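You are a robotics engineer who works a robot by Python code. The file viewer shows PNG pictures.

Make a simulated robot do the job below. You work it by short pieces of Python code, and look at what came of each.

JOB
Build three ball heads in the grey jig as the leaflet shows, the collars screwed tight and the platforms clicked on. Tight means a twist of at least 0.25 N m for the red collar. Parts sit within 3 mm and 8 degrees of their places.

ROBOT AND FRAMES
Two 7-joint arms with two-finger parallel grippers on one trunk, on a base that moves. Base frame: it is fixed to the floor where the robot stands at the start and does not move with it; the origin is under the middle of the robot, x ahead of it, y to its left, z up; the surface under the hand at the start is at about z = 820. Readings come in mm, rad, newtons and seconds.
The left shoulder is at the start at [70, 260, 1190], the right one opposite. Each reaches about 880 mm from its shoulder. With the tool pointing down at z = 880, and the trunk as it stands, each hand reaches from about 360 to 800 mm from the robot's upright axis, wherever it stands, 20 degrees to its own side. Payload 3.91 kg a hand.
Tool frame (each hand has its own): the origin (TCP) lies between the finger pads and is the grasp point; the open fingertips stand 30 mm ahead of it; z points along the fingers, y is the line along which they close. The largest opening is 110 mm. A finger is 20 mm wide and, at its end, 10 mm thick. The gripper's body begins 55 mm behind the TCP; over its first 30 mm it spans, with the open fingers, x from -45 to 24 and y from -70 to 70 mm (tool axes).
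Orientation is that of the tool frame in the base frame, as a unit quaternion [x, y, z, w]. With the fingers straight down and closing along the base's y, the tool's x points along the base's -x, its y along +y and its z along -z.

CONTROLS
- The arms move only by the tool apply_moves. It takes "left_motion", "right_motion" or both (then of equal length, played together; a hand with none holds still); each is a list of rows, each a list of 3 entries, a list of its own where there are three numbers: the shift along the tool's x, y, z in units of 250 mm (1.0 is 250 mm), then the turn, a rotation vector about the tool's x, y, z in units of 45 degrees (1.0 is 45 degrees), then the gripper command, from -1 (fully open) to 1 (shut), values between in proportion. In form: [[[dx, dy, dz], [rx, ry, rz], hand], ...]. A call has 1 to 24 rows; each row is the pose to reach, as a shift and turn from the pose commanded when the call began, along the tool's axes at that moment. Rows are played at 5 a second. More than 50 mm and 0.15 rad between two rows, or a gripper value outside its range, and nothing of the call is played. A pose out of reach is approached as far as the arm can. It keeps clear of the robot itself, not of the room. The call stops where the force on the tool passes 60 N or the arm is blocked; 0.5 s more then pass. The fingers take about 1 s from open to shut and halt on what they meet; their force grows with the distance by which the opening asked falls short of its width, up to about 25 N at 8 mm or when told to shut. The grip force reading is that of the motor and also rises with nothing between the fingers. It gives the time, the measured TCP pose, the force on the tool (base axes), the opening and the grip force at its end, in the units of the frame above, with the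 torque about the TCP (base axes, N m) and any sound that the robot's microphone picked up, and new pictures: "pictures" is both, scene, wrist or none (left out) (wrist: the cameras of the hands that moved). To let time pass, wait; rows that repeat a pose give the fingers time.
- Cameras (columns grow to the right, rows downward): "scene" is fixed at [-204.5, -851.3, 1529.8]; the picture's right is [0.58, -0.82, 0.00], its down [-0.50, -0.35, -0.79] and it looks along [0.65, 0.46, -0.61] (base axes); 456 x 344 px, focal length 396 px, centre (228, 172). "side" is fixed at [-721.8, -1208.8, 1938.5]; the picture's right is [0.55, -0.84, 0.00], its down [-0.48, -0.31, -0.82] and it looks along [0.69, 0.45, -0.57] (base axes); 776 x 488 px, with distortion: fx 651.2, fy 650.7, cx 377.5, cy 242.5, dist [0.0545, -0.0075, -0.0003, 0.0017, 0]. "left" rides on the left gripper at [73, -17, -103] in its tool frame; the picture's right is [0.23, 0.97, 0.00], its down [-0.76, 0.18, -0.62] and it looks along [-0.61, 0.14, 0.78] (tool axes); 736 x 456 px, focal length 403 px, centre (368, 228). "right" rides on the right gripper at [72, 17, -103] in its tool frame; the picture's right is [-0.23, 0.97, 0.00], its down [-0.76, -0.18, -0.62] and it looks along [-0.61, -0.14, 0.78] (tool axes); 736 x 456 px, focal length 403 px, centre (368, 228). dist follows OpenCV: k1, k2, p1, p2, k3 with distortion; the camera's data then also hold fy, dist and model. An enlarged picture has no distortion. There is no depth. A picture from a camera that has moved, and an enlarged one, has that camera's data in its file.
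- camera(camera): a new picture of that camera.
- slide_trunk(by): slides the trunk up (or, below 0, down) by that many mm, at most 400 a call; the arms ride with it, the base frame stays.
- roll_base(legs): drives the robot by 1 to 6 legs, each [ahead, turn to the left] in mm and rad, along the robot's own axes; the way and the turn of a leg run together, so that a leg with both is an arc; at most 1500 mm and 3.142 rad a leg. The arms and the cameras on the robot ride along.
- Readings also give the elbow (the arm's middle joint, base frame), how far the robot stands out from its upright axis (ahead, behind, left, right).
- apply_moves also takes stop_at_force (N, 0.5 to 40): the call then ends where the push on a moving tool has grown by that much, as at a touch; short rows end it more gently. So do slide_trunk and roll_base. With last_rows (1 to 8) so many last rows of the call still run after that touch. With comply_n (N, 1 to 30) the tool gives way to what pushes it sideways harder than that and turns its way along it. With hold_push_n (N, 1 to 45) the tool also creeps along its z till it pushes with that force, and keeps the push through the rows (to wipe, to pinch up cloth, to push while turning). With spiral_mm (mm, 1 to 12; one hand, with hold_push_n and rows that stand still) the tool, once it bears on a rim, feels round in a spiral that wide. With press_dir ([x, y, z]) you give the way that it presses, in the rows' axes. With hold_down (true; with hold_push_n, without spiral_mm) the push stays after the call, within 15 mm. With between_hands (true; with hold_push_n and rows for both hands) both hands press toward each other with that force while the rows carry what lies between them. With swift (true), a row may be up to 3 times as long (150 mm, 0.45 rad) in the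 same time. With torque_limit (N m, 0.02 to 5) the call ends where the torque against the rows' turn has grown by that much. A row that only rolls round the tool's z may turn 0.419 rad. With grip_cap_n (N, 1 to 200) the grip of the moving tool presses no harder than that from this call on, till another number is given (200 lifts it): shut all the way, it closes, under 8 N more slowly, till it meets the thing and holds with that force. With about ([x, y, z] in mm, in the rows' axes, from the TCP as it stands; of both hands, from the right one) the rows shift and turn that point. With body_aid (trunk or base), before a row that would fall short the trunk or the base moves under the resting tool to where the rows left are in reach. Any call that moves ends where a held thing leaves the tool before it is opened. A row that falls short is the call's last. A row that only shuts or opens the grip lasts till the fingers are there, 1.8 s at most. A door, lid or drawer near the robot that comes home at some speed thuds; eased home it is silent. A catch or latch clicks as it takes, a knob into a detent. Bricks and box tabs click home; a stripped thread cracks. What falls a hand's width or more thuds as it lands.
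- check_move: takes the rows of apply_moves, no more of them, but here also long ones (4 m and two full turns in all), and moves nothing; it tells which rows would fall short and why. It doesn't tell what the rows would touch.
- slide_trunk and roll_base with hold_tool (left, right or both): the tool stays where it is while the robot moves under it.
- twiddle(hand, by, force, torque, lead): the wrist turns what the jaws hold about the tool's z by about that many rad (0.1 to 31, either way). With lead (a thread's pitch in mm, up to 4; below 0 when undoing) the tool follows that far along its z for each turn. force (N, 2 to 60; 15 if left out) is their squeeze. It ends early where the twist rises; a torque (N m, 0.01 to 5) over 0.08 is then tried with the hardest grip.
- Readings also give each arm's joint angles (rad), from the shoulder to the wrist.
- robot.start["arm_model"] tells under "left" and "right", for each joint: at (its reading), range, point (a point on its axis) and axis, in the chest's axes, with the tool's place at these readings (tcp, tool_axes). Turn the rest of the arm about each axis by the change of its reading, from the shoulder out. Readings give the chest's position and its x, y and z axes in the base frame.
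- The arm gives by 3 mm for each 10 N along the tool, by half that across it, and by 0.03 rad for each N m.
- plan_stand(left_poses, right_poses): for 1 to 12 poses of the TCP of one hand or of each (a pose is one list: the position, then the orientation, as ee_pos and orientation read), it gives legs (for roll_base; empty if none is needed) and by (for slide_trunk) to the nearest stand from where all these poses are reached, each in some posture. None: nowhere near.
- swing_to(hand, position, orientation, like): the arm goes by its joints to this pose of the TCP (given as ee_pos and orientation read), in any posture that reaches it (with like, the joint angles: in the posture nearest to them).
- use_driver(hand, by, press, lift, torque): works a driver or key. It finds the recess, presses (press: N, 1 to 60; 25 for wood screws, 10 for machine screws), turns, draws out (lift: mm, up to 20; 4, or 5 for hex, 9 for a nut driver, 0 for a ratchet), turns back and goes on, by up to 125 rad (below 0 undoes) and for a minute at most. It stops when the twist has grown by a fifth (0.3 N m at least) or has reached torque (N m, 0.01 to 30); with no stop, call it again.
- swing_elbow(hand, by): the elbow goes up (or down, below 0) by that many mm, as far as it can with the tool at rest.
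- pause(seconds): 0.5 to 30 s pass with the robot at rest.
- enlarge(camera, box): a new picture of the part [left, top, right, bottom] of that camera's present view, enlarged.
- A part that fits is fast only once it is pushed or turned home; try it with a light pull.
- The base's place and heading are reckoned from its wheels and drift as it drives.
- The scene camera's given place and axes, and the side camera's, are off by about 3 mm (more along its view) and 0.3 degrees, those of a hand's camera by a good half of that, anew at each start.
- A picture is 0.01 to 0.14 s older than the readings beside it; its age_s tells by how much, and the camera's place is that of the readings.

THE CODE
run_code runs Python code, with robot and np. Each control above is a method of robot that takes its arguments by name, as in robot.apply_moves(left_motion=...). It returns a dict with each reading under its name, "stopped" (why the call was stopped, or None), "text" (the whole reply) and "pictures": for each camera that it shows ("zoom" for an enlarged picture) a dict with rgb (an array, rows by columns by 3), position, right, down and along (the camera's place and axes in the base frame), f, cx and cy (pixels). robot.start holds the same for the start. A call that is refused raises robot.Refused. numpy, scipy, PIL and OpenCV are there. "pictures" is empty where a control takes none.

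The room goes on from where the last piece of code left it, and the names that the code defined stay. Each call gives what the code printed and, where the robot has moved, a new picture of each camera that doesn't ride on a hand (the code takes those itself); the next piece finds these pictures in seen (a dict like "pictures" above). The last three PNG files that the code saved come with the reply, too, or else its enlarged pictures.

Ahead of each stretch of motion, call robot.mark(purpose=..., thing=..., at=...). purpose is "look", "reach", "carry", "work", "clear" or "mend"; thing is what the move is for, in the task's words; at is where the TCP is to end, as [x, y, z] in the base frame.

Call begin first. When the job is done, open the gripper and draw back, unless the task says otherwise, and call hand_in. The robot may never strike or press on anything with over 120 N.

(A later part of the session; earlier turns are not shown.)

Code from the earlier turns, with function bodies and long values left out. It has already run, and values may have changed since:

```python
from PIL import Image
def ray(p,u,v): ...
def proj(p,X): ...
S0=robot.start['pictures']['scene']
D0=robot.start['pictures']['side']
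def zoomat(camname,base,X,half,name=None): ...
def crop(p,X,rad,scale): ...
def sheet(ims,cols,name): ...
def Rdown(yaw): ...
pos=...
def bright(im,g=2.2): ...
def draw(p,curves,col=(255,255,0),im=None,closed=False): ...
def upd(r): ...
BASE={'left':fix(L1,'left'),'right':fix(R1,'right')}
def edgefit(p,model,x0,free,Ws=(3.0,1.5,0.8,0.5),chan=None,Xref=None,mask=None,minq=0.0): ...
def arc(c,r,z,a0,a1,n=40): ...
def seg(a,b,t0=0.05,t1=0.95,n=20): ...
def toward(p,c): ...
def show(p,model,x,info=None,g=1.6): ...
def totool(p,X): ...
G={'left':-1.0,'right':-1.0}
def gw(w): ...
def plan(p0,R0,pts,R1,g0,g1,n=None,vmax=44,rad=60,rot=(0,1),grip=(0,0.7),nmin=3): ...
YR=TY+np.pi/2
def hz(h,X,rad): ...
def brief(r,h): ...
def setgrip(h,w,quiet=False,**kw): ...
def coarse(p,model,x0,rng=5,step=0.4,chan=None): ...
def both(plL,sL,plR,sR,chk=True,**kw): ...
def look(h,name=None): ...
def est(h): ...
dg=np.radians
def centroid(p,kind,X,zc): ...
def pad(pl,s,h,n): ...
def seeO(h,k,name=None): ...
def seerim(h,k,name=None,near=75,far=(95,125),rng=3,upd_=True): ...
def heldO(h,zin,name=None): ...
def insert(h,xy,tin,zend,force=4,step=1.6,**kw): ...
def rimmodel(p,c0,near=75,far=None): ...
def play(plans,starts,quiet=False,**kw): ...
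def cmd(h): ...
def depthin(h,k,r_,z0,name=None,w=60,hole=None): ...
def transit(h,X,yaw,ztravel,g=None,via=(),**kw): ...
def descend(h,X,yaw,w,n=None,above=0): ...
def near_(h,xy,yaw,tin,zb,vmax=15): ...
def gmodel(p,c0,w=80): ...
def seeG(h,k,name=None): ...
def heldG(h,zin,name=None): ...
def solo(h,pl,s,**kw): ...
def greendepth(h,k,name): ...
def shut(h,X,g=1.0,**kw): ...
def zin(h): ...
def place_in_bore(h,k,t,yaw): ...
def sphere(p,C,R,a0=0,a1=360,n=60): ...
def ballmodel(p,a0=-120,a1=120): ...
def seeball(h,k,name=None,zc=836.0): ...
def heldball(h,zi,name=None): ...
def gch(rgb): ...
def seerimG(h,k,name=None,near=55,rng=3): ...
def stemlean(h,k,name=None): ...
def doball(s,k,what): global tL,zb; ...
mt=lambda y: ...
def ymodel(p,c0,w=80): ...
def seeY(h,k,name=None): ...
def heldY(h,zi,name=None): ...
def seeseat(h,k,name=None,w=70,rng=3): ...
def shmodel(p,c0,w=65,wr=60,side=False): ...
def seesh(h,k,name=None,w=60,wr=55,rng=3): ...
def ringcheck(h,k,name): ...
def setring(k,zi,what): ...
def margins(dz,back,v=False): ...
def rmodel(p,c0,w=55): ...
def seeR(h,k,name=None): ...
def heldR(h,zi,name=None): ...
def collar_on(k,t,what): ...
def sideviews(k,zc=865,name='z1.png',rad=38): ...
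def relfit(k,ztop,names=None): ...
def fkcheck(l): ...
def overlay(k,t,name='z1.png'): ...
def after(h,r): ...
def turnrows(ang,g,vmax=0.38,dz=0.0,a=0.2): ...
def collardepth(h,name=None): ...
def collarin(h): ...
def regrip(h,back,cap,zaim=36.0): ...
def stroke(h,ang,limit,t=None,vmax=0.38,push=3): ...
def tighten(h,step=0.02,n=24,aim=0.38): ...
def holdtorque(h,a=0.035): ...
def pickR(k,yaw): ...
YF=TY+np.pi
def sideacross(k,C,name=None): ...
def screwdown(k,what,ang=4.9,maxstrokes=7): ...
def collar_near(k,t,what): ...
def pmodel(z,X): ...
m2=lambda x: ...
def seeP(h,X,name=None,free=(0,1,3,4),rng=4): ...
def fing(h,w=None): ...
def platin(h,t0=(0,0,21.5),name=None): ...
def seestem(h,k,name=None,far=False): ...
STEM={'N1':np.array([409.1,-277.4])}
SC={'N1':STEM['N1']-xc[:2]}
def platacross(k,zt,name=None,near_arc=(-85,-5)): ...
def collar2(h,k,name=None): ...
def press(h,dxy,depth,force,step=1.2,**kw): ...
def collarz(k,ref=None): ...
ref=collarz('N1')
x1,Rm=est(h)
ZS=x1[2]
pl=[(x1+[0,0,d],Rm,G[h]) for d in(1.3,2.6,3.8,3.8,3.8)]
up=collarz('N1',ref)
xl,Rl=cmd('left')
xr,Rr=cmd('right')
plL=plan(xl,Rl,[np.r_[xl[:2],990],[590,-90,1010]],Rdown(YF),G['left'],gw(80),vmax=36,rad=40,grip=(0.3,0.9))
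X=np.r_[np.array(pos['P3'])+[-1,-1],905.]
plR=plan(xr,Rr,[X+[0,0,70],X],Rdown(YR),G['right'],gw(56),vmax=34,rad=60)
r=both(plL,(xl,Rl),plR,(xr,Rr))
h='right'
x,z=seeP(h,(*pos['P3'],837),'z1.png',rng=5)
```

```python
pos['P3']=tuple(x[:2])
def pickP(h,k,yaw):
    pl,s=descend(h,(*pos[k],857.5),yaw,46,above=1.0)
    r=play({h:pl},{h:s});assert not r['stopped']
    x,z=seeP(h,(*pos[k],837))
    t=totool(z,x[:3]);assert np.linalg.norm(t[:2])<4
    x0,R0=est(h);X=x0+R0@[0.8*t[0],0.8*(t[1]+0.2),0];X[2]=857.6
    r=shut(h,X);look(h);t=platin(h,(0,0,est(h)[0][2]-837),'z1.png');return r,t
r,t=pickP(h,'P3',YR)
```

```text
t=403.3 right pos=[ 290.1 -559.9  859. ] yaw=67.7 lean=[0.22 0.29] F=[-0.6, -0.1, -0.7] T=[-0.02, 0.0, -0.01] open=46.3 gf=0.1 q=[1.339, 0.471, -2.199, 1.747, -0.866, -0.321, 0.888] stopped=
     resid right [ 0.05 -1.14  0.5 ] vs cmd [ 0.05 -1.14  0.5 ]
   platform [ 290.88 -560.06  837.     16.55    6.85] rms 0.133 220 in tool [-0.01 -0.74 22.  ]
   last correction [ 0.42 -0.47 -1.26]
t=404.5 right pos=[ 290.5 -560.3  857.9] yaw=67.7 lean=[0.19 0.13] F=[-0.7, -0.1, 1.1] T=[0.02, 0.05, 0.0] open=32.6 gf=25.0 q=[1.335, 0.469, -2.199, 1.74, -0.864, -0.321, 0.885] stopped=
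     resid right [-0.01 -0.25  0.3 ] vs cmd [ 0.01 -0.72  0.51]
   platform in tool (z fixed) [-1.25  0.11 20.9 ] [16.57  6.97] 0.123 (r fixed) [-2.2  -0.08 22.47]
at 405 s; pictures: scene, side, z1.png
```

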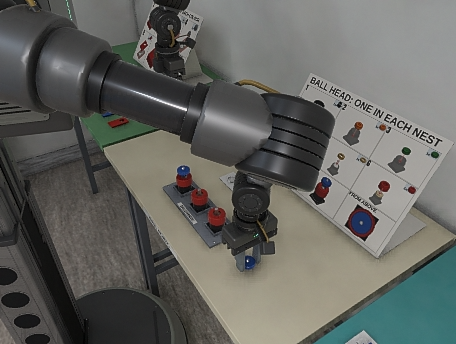

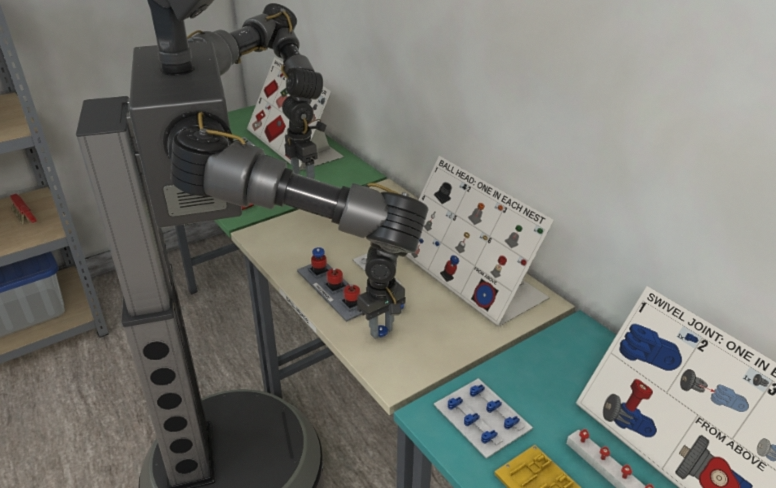

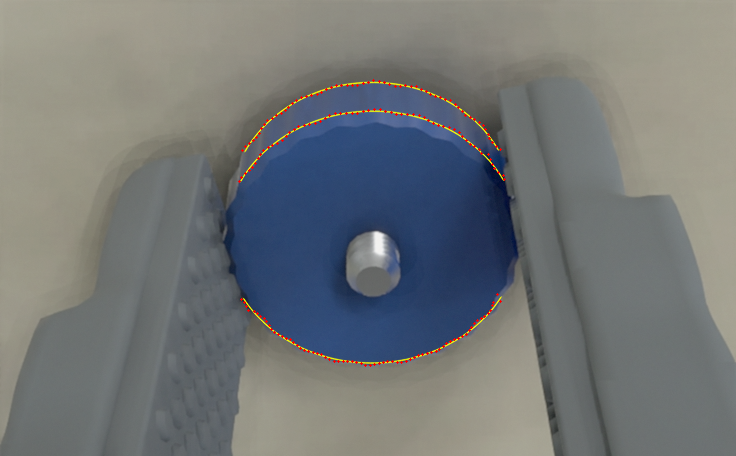

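```python
x0,R0=cmd(h)
X=np.r_[np.array(pos['N2'])+[0.5,0]-(Rdown(YR)@[-1.6,0,0])[:2],968.]
pl=plan(x0,R0,[np.r_[x0[:2],972],X],Rdown(YR),G[h],G[h],vmax=32,rad=55)
print([np.round(w[0]).tolist() for w in pl])
robot.mark(purpose='carry',thing='blue platform',at=[X[0],X[1],919])
r=solo(h,pl,(x0,R0))
p=look(h)
t=platin(h,(-1.6,0,21.6),name='z1.png');xc,xs=seestem(h,'N2','z2.png')
```

```text
[[290.0, -560.0, 861.0], [290.0, -560.0, 872.0], [290.0, -560.0, 891.0], [290.0, -560.0, 917.0], [294.0, -552.0, 947.0], [304.0, -528.0, 964.0], [316.0, -500.0, 970.0], [328.0, -471.0, 970.0], [340.0, -442.0, 970.0], [352.0, -414.0, 969.0], [362.0, -390.0, 969.0], [369.0, -372.0, 968.0], [374.0, -362.0, 968.0], [375.0, -359.0, 968.0]]
check: 14 rows; every row is in reach ; min hand gap 346
t=407.7 right pos=[ 374.6 -357.9  969.2] yaw=67.7 lean=[0.19 0.13] F=[0.9, -0.4, -0.2] T=[-0.02, -0.02, 0.01] open=32.6 gf=24.9 q=[1.492, -0.047, -2.028, 1.943, -1.169, -0.237, 1.625] stopped=
     resid right [-0.49  0.78  1.2 ] vs cmd [-0.49  0.78  1.2 ]
   platform in tool (z fixed) [-1.83  0.03 21.6 ] [16.81  7.03] 0.127 (r fixed) [-1.78  0.04 21.53]
   collar [ 375.06 -356.78  876.9 ] 0.077 free z [ 374.94 -356.94  877.64] stem [ 375.53 -356.24  890.2 ] 0.23 stem-collar [0.47 0.54] stem in tool [-1.63 -0.05 79.01]
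at 408 s; pictures: scene, side, z1.png, z2.png
```

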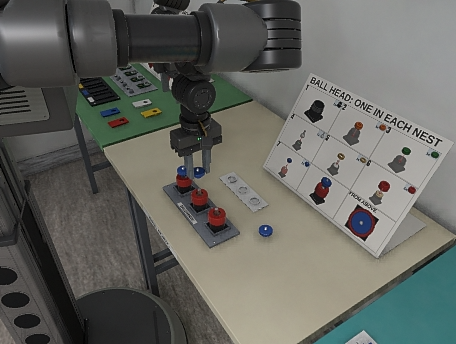

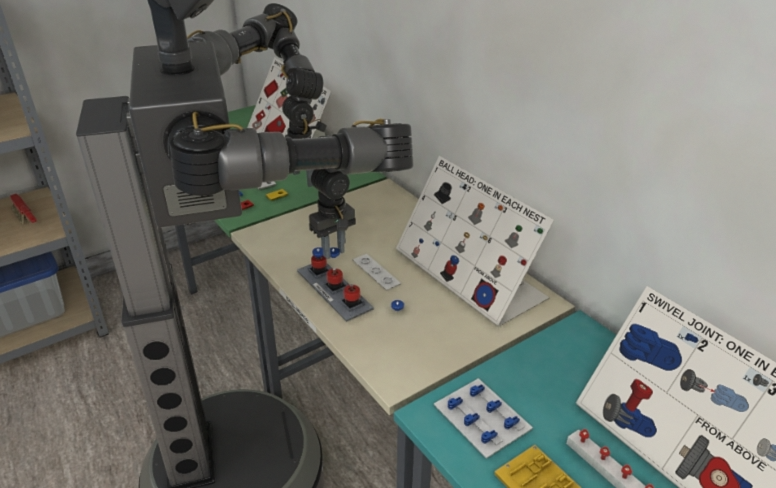

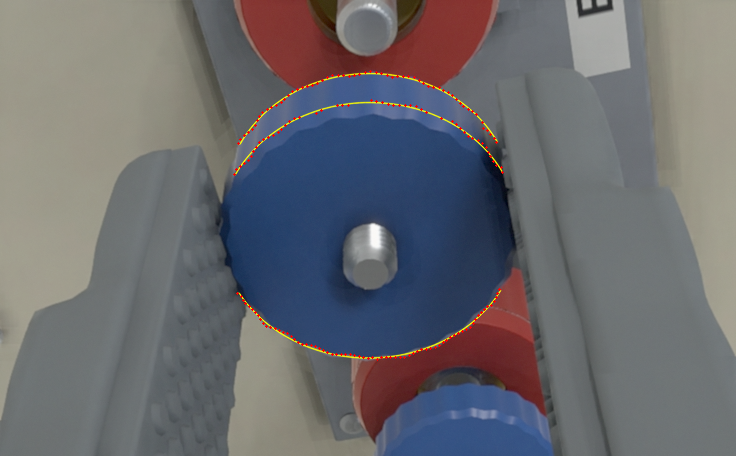

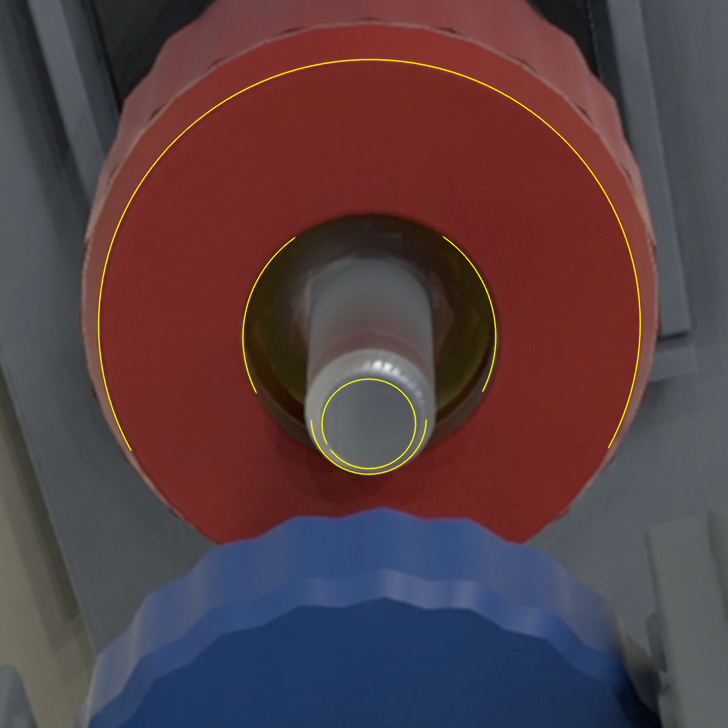

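```python
k='N2';pos[k]=tuple(xc[:2]);STEM[k]=xc[:2]+[0.1,0.1];SC[k]=np.array([0.1,0.1])
tin=np.array([-1.8,0.0,38.0])
r=near_(h,STEM[k],YR,tin,891+4.0,vmax=12);brief(r,h)
def lineup(h,k,tz):
    look(h);t=platin(h,(tin[0],0,tz));xc2=collar2(h,k,'z1.png');x1,R1=est(h);P=x1+R1@t;hub=x1+R1@tin
    off=P[:2]-xc2[:2]-SC[k]
    print('by readings',hub[:2]-STEM[k],'hub z',round(hub[2],1),'by hand cam',off,'in tool',R1[:2,:2].T@off)
    o=platacross(k,P[2],'z2.png');print('hand cam across',[round(e@off,2) for e,_ in o]);return off,o
off,o=lineup(h,k,21.6)
```

```text
resid right [ 1.43 -0.16  1.3 ] vs cmd [ 1.43 -0.16  1.3 ]
t=409.0 right pos=[ 375.9 -358.5  934.3] yaw=67.6 lean=[-0.13 -0.22] F=[0.2, -0.3, 0.2] T=[-0.03, -0.02, 0.02] open=32.6 gf=25.6 q=[1.419, -0.058, -2.072, 1.857, -1.141, -0.281, 1.559] stopped=
   platform in tool (z fixed) [-1.88  0.14 21.6 ] [16.82  7.08] 0.132 (r fixed) [-1.76  0.15 21.41]
   collar [ 376.53 -357.56  876.9 ] 0.044
by readings [ 1.35 -0.31] hub z 896.3 by hand cam [-0.19  0.67] in tool [-0.54  0.43]
   side e2 [ 0.61 -0.79] stem-collar -0.12 disc-collar -0.22 disc-stem -0.1
   scene e2 [ 0.65 -0.76] stem-collar -0.05 disc-collar 0.3 disc-stem 0.35
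hand cam across [np.float64(-0.64), np.float64(-0.63)]
at 409 s; pictures: scene, side, z1.png, z2.png
```

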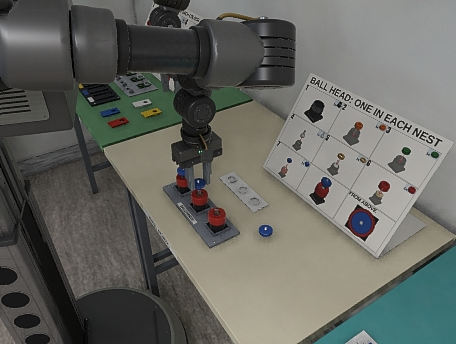

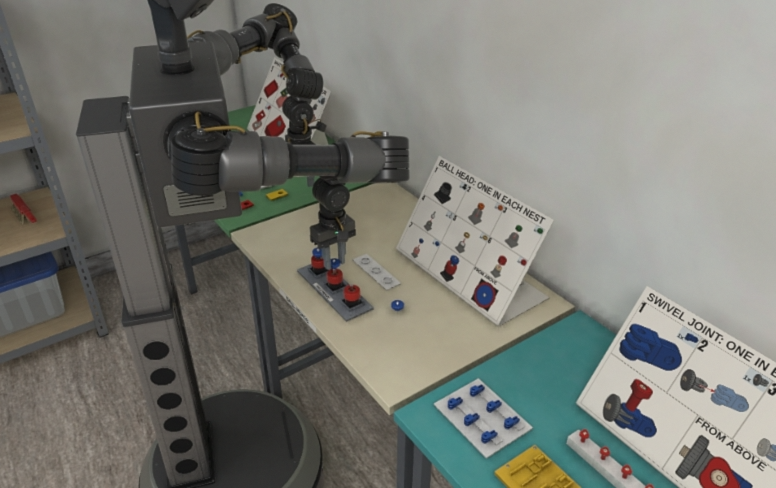

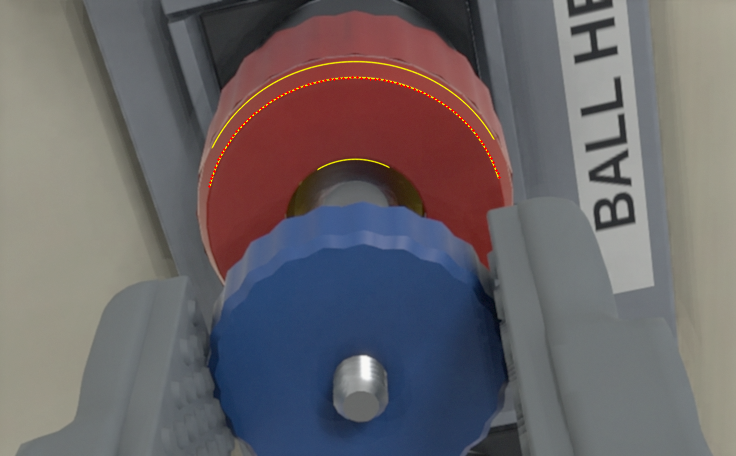

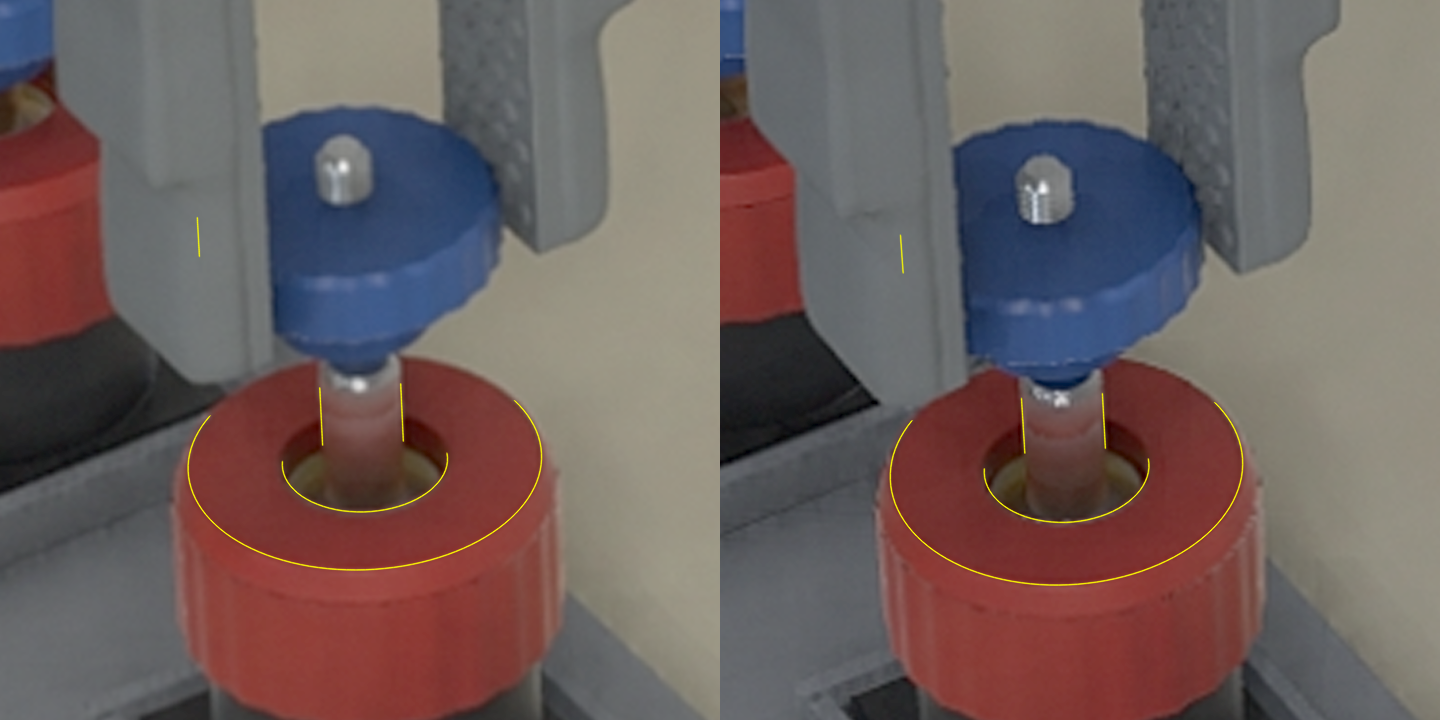

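```python
def platacross(k,zt,name=None,sg_=1):
    out=[];ims=[];c=np.array(pos[k])
    for c_,b_,hf,bias in(('side',D0,40,(3.0,2.6)),('scene',S0,28,(-0.2,3.0))):
        z=crop(zoomat(c_,b_,(*c,892),hf),(*c,894),40,9);a=toward(z,c);e2=np.array([-np.sin(a),np.cos(a)])
        mc=lambda x:[(arc(x[:2],9.22,x[2],a-dg(95),a+dg(95),40),0),(arc(x[:2],19.72,x[2],a-dg(120),a+dg(120),80),0)]
        xc=coarse(z,mc,[*(c+bias),876.9],rng=5,step=0.3);xc,i2=edgefit(z,mc,xc,[0,1],Ws=(.7,.5))
        def ms(x): return [(seg(np.r_[x[:2]+sg*4.5*e2,880.],np.r_[x[:2]+sg*4.5*e2,888.]),0) for sg in(1,-1)]
        def fit1(model,c0,zz,Ws):
            mm=lambda y:model(np.r_[c0+y[2]*e2,zz])
            y,i=edgefit(z,mm,[*c0,0.],[2],Ws=Ws);return y[2],[q for q,_ in mm(y)]
        ds,cs=fit1(ms,xc[:2],0,(1.5,.7))
        def md(x): return [(seg(np.r_[x[:2]+sg_*16.95*e2,x[2]-6.5],np.r_[x[:2]+sg_*16.95*e2,x[2]-0.5]),0)]
        dd,cd=fit1(md,xc[:2],zt,(2.0,.8))
        def mw(x): return [(seg(np.r_[x[:2]+sg*3.05*e2,x[2]+0.8],np.r_[x[:2]+sg*3.05*e2,x[2]+5.]),0) for sg in(1,-1)]
        dw,cw=fit1(mw,xc[:2],zt,(2.0,.8))
        print('  ',c_,'e2',e2,'stem-collar',round(ds,2),'disc-collar',round(dd,2),'screw-collar',round(dw,2),'screw-stem',round(dw-ds,2))
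        out.append((e2,dw-ds));ims.append(draw(z,cs+cd+cw,im=show(z,mc,xc,None,1.5)))
    if name: Image.fromarray(np.hstack(ims)).save(name)
    return out
o=platacross(k,est(h)[0][2]-21.6,'z2.png')
```

```text
side e2 [ 0.61 -0.79] stem-collar -0.17 disc-collar -0.42 screw-collar -0.76 screw-stem -0.59
   scene e2 [ 0.65 -0.76] stem-collar -0.04 disc-collar -0.57 screw-collar -0.51 screw-stem -0.46
at 409 s; pictures: z2.png
```

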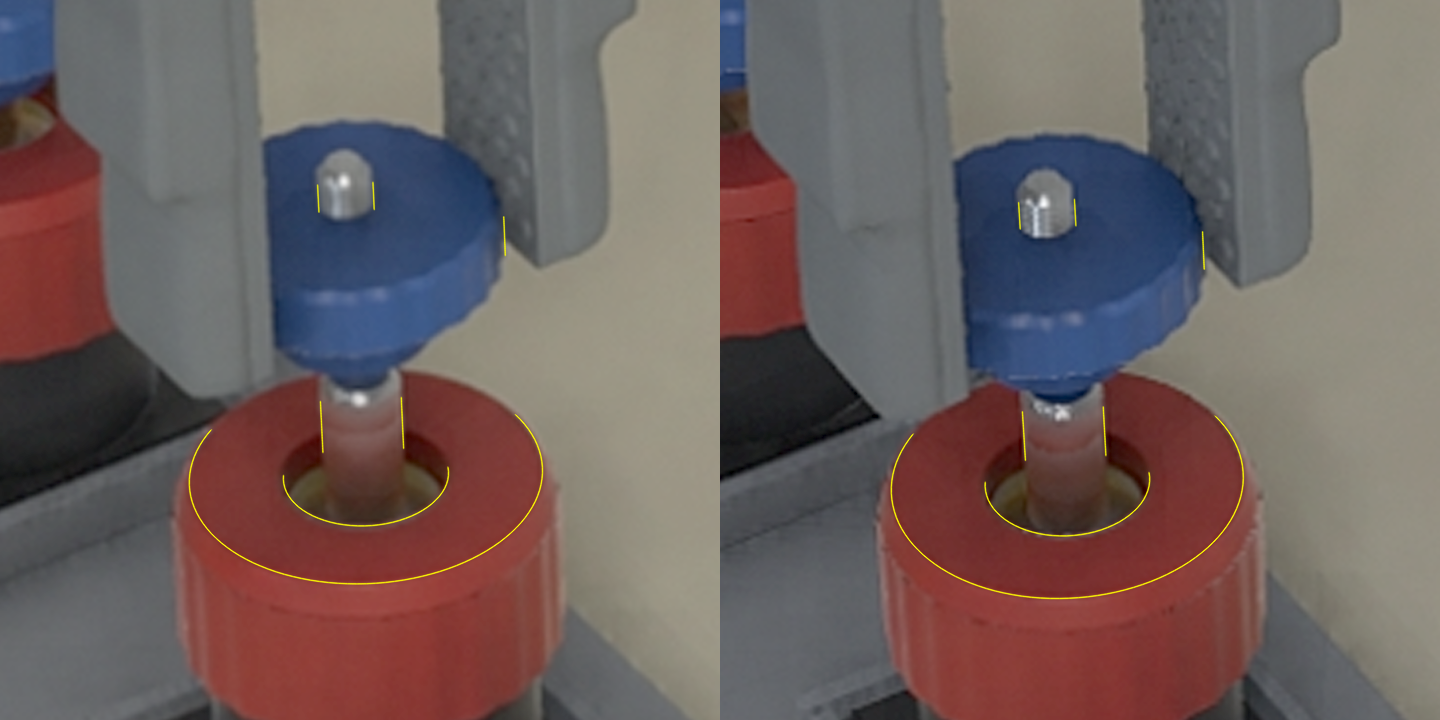

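```python
x1,R1=est(h);hub=x1+R1@tin
aim=hub[:2]+[0.15,-0.45]
robot.mark(purpose='work',thing='blue platform',at=[*(x1[:2]+aim-hub[:2]),918])
r=insert(h,aim,tin,880.5,force=6,step=1.7)
x1,R1=est(h);hub=x1+R1@tin
look(h);t=platin(h,(tin[0],0,21.6));xc2=collar2(h,k);off=(x1+R1@t)[:2]-xc2[:2]-SC[k];print('off',off)
if hub[2]<885 and abs(t[0]-tin[0])<0.8:
    r=press(h,np.clip(-0.5*off,-0.7,0.7),10,20)
    look(h);t=platin(h,(tin[0],0,21.6),name='z1.png')
o=platacross(k,est(h)[0][2]-21.6,'z2.png')
```

```text
last correction [  0.15  -0.45 -15.79]
t=411.8 right pos=[ 375.3 -358.9  918.9] yaw=67.6 lean=[-0.13 -0.22] F=[-0.2, -0.7, 0.3] T=[0.05, 0.0, 0.04] open=32.6 gf=25.1 q=[1.389, -0.056, -2.087, 1.824, -1.126, -0.297, 1.525] stopped=stopped in row 10 (right hand): the force on the tool changed by as much as was asked; the
   extra: {'heard': 'snap'}
     resid right [-0.75  0.05  0.39] vs cmd [ 0.25 -0.06  1.3 ]
   held point [ 375.9  -357.38  880.89] aim 880.5 tips z 888.9
   platform in tool (z fixed) [-1.66  0.01 21.6 ] [16.64  7.22] 0.12 (r fixed) [-2.17 -0.09 22.49]
   collar [ 375.76 -357.74  876.9 ] 0.027
off [0.02 0.19]
t=414.1 right pos=[ 375.7 -359.1  919.3] yaw=67.4 lean=[-0.1  -0.06] F=[0.9, -0.1, -0.4] T=[0.05, 0.0, 0.0] open=32.6 gf=24.9 q=[1.386, -0.052, -2.084, 1.824, -1.127, -0.3, 1.524] stopped=stopped in row 9 (right hand): the force on the tool changed by as much as was asked; the 
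     resid right [ 0.41 -0.11 10.4 ] vs cmd [ 0.61 -0.16 10.4 ]
    stopped in row 9 (right hand): the force on the tool changed by as much as was asked; the commanded pose now lies on the row's line, as far along as the tool got
   platform in tool (z fixed) [-2.05 -0.08 21.6 ] [16.73  7.29] 0.123 (r fixed) [-2.17 -0.11 21.86]
   side e2 [ 0.61 -0.79] stem-collar -0.33 disc-collar -0.52 screw-collar -0.65 screw-stem -0.32
   scene e2 [ 0.65 -0.76] stem-collar -0.77 disc-collar -0.52 screw-collar -0.73 screw-stem 0.04
at 414 s; pictures: scene, side, z1.png, z2.png
```

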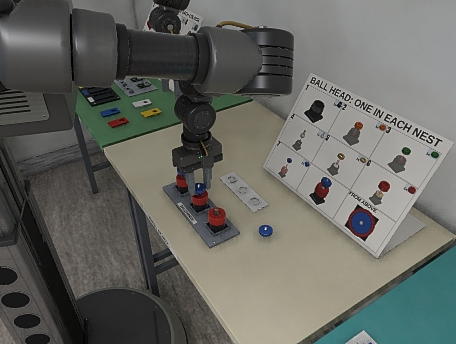

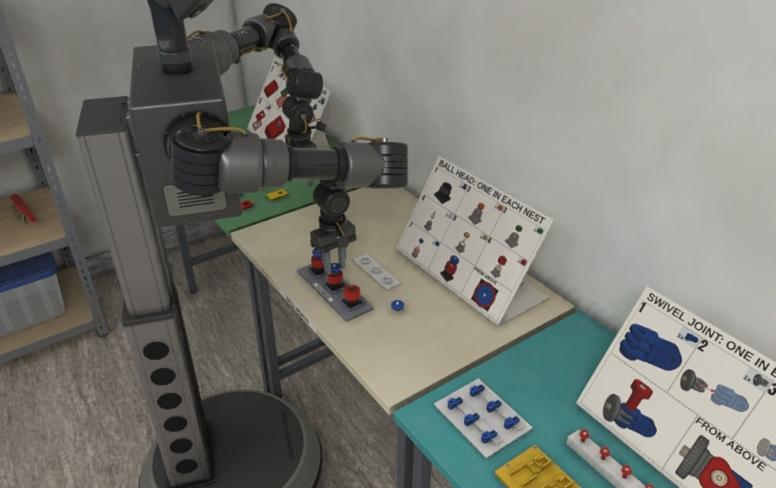

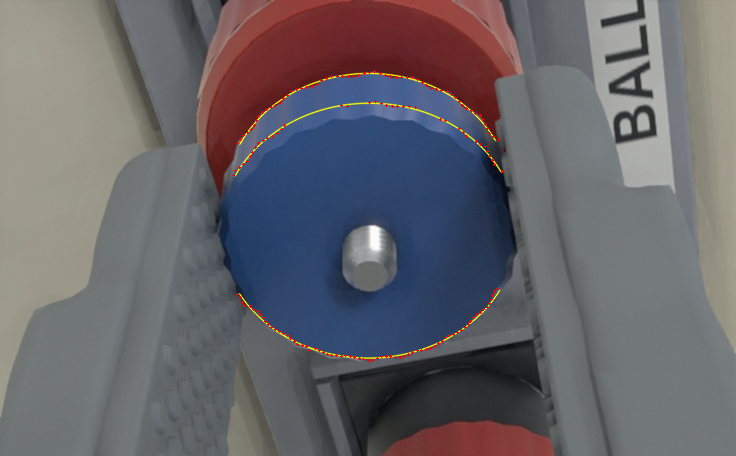

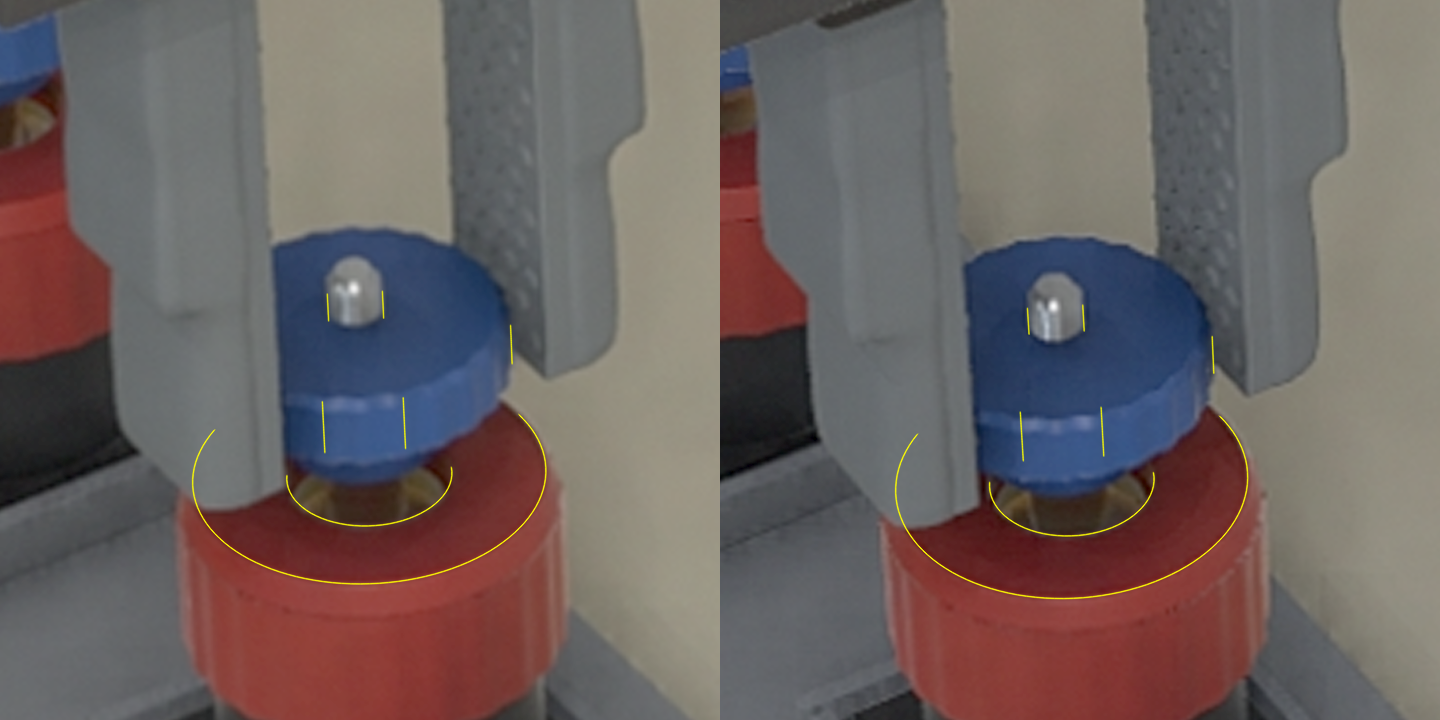

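```python
def pull(h,k):
    ref=collarz(k);x1,Rm=est(h)
    pl=[(x1+[0,0,d],Rm,G[h]) for d in(1.2,2.4,3.4,3.4)]
    r=play({h:pl},{h:(x1,Rm)},stop_at_force=5)
    up=collarz(k,ref);Image.fromarray(np.hstack([ref[0][2],up[0][2]])).save('z1.png')
    rose=np.mean([ (up[i][0][:2]-ref[i][0][:2])@(-np.array([np.cos(toward(ref[i][1],pos[k])),np.sin(toward(ref[i][1],pos[k]))])) for i in(0,1)])*0.8
    print('hand rose',round(est(h)[0][2]-x1[2],1),'collar about',round(rose,1));return ref,rose,x1
ref,rose,xs0=pull(h,k)
if rose>1.5:
    r=press(h,[0,0],max(3.6,est(h)[0][2]-xs0[2])+1.2,3,step=1.3);dn=collarz(k,ref)
    Image.fromarray(np.hstack([ref[0][2],dn[0][2]])).save('z2.png')
```

```text
t=415.2 right pos=[ 374.9 -360.8  921. ] yaw=67.6 lean=[-0.13 -0.22] F=[-0.8, 0.1, -1.6] T=[0.03, 0.03, -0.02] open=32.6 gf=25.4 q=[1.391, -0.051, -2.08, 1.827, -1.131, -0.297, 1.525] stopped=
     resid right [-0.8 -1.7 -1.7] vs cmd [-0.31 -1.82 -1.7 ]
   side collar rose by 0.42 across 2.19
   scene collar rose by 0.15 across 2.17
hand rose 1.7 collar about 0.3
at 415 s; pictures: scene, side, z1.png
```

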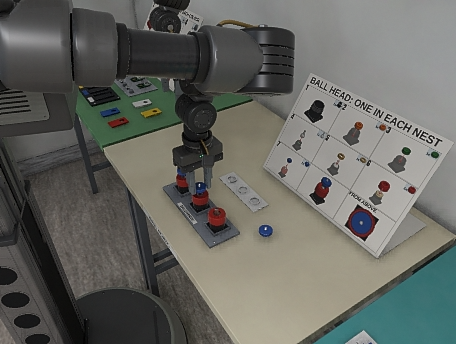

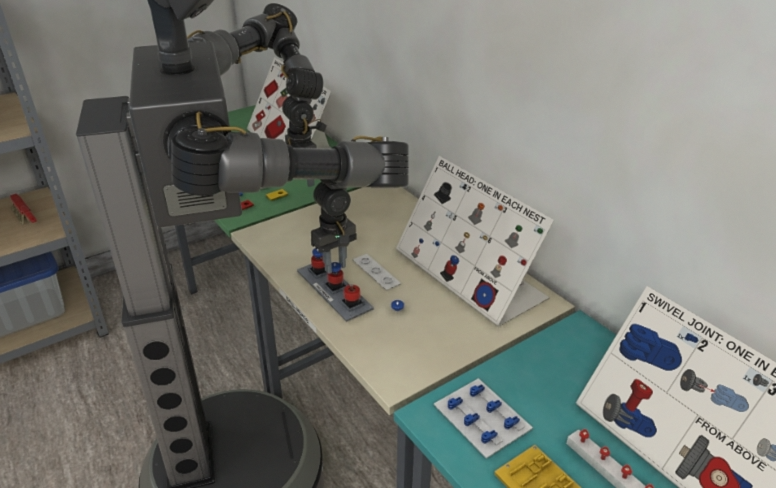

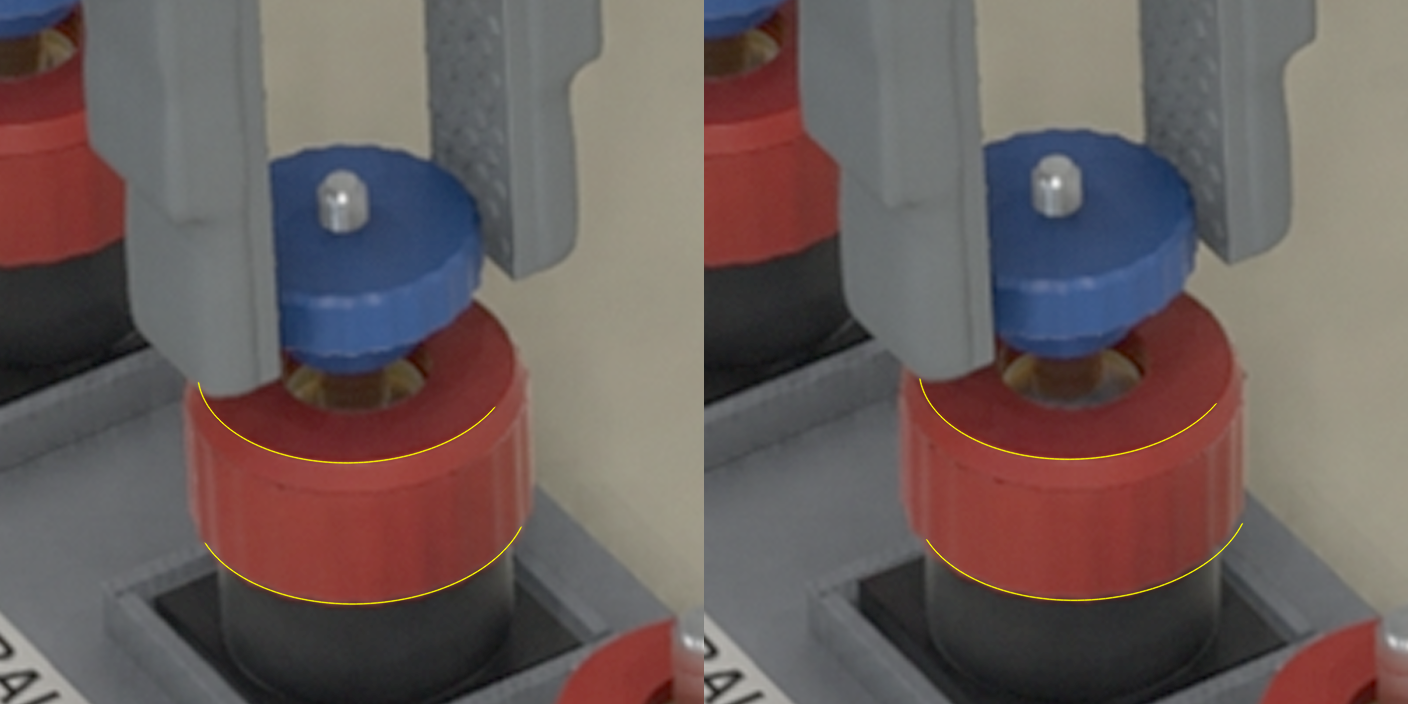

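```python
now=collarz(k)
ims=[]
for i in(0,1):
    for s_ in(ref,now):
        ims.append(bright(crop(s_[i][1],(*(np.array(pos[k])+[(3.0,2.6),(-0.2,3.0)][i]),884),24,14)['rgb'],2.0))
sheet(ims,2,'z1.png')
sideviews(k,858,'z2.png',rad=42)
look(h);z=hz(h,(*pos[k],870),42);Image.fromarray(bright(z['rgb'],1.5)).save('z3.png')
t=platin(h,(tin[0],0,21.6));xc3=collar2(h,k);print(totool(BASE[h],xc3))
```

```text
platform in tool (z fixed) [-2.05 -0.07 21.6 ] [16.71  7.3 ] 0.136 (r fixed) [-2.21 -0.12 21.94]
   collar [ 374.33 -359.25  876.9 ] 0.141
[-1.41  1.1  44.09]
at 415 s; pictures: z1.png, z2.png, z3.png
```

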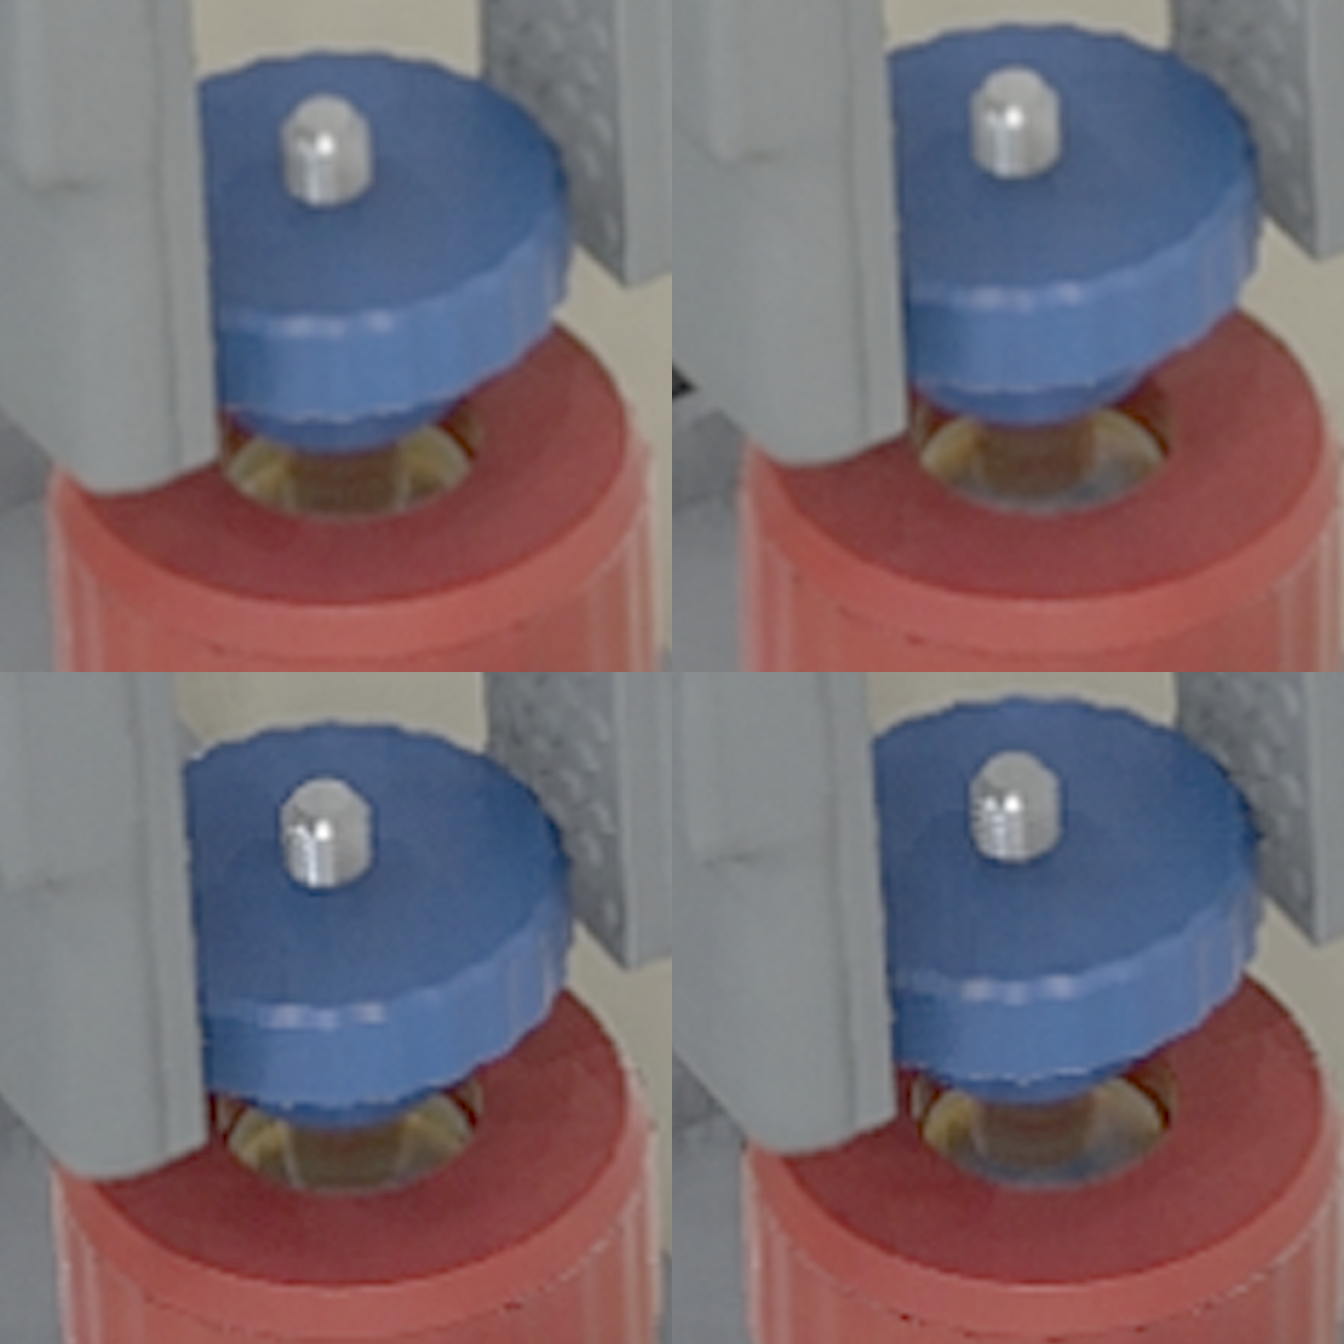

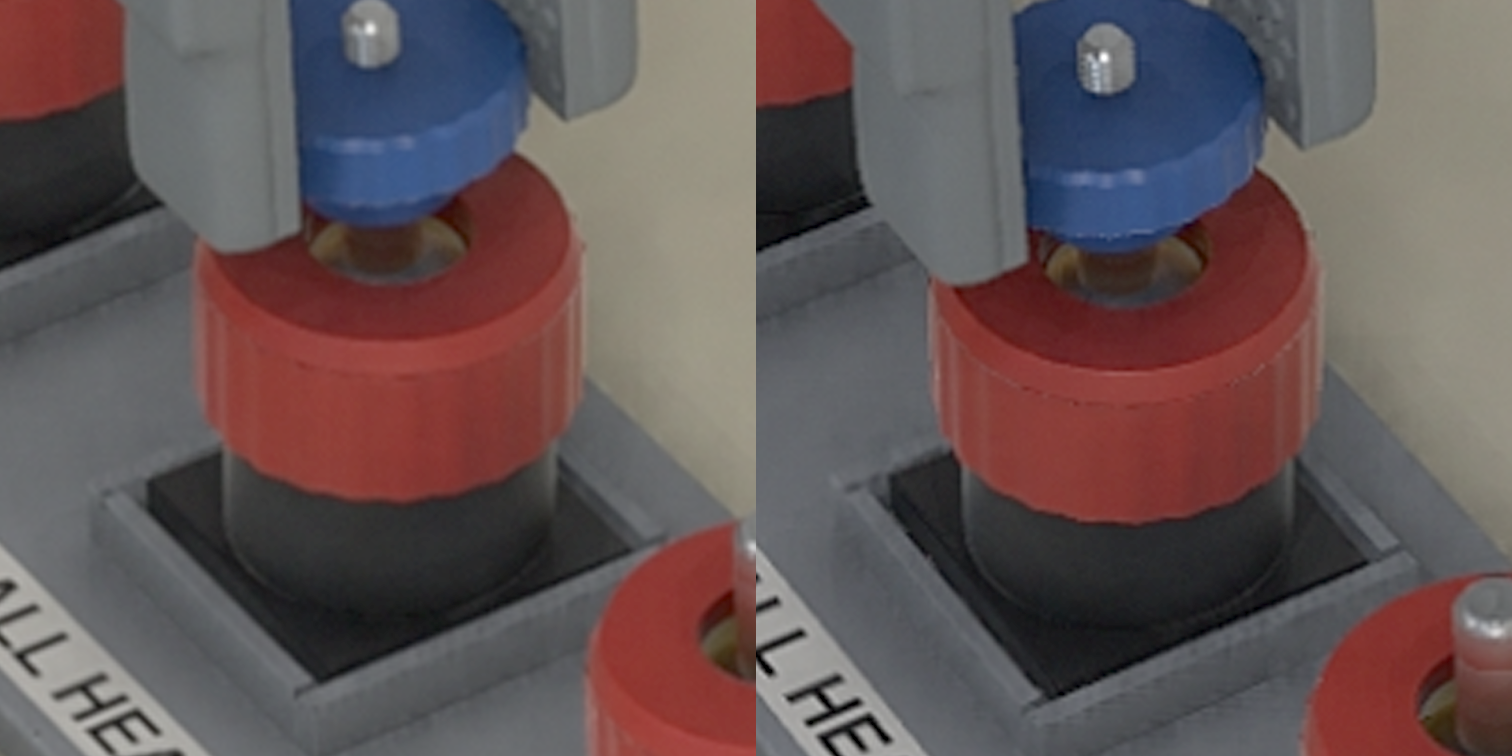

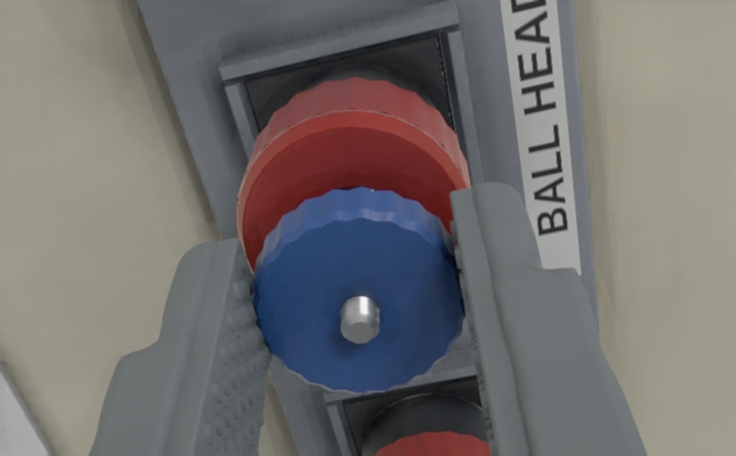

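```python
r=press(h,[0.6,1.6],4.6,3,step=1.2);dn=collarz(k,ref)
ims=[]
for i in(0,1):
    for s_ in(ref,dn):
        ims.append(bright(crop(s_[i][1],(*(np.array(pos[k])+[(3.0,2.6),(-0.2,3.0)][i]),880),36,9)['rgb'],1.8))
sheet(ims,2,'z1.png')
```

```text
t=416.9 right pos=[ 375.8 -357.   919.5] yaw=67.6 lean=[-0.13 -0.22] F=[0.5, -0.7, -0.1] T=[-0.02, -0.04, -0.02] open=32.6 gf=24.3 q=[1.384, -0.056, -2.082, 1.82, -1.131, -0.298, 1.524] stopped=stopped in row 4 (right hand): the force on the tool changed by as much as was asked; the 
     resid right [0.3 2.2 3.1] vs cmd [0.08 0.92 1.91]
    stopped in row 4 (right hand): the force on the tool changed by as much as was asked; the commanded pose now lies on the row's line, as far along as the tool got
   side collar rose by 0.31 across -0.19
   scene collar rose by 0.33 across -0.19
at 417 s; pictures: scene, side, z1.png
```

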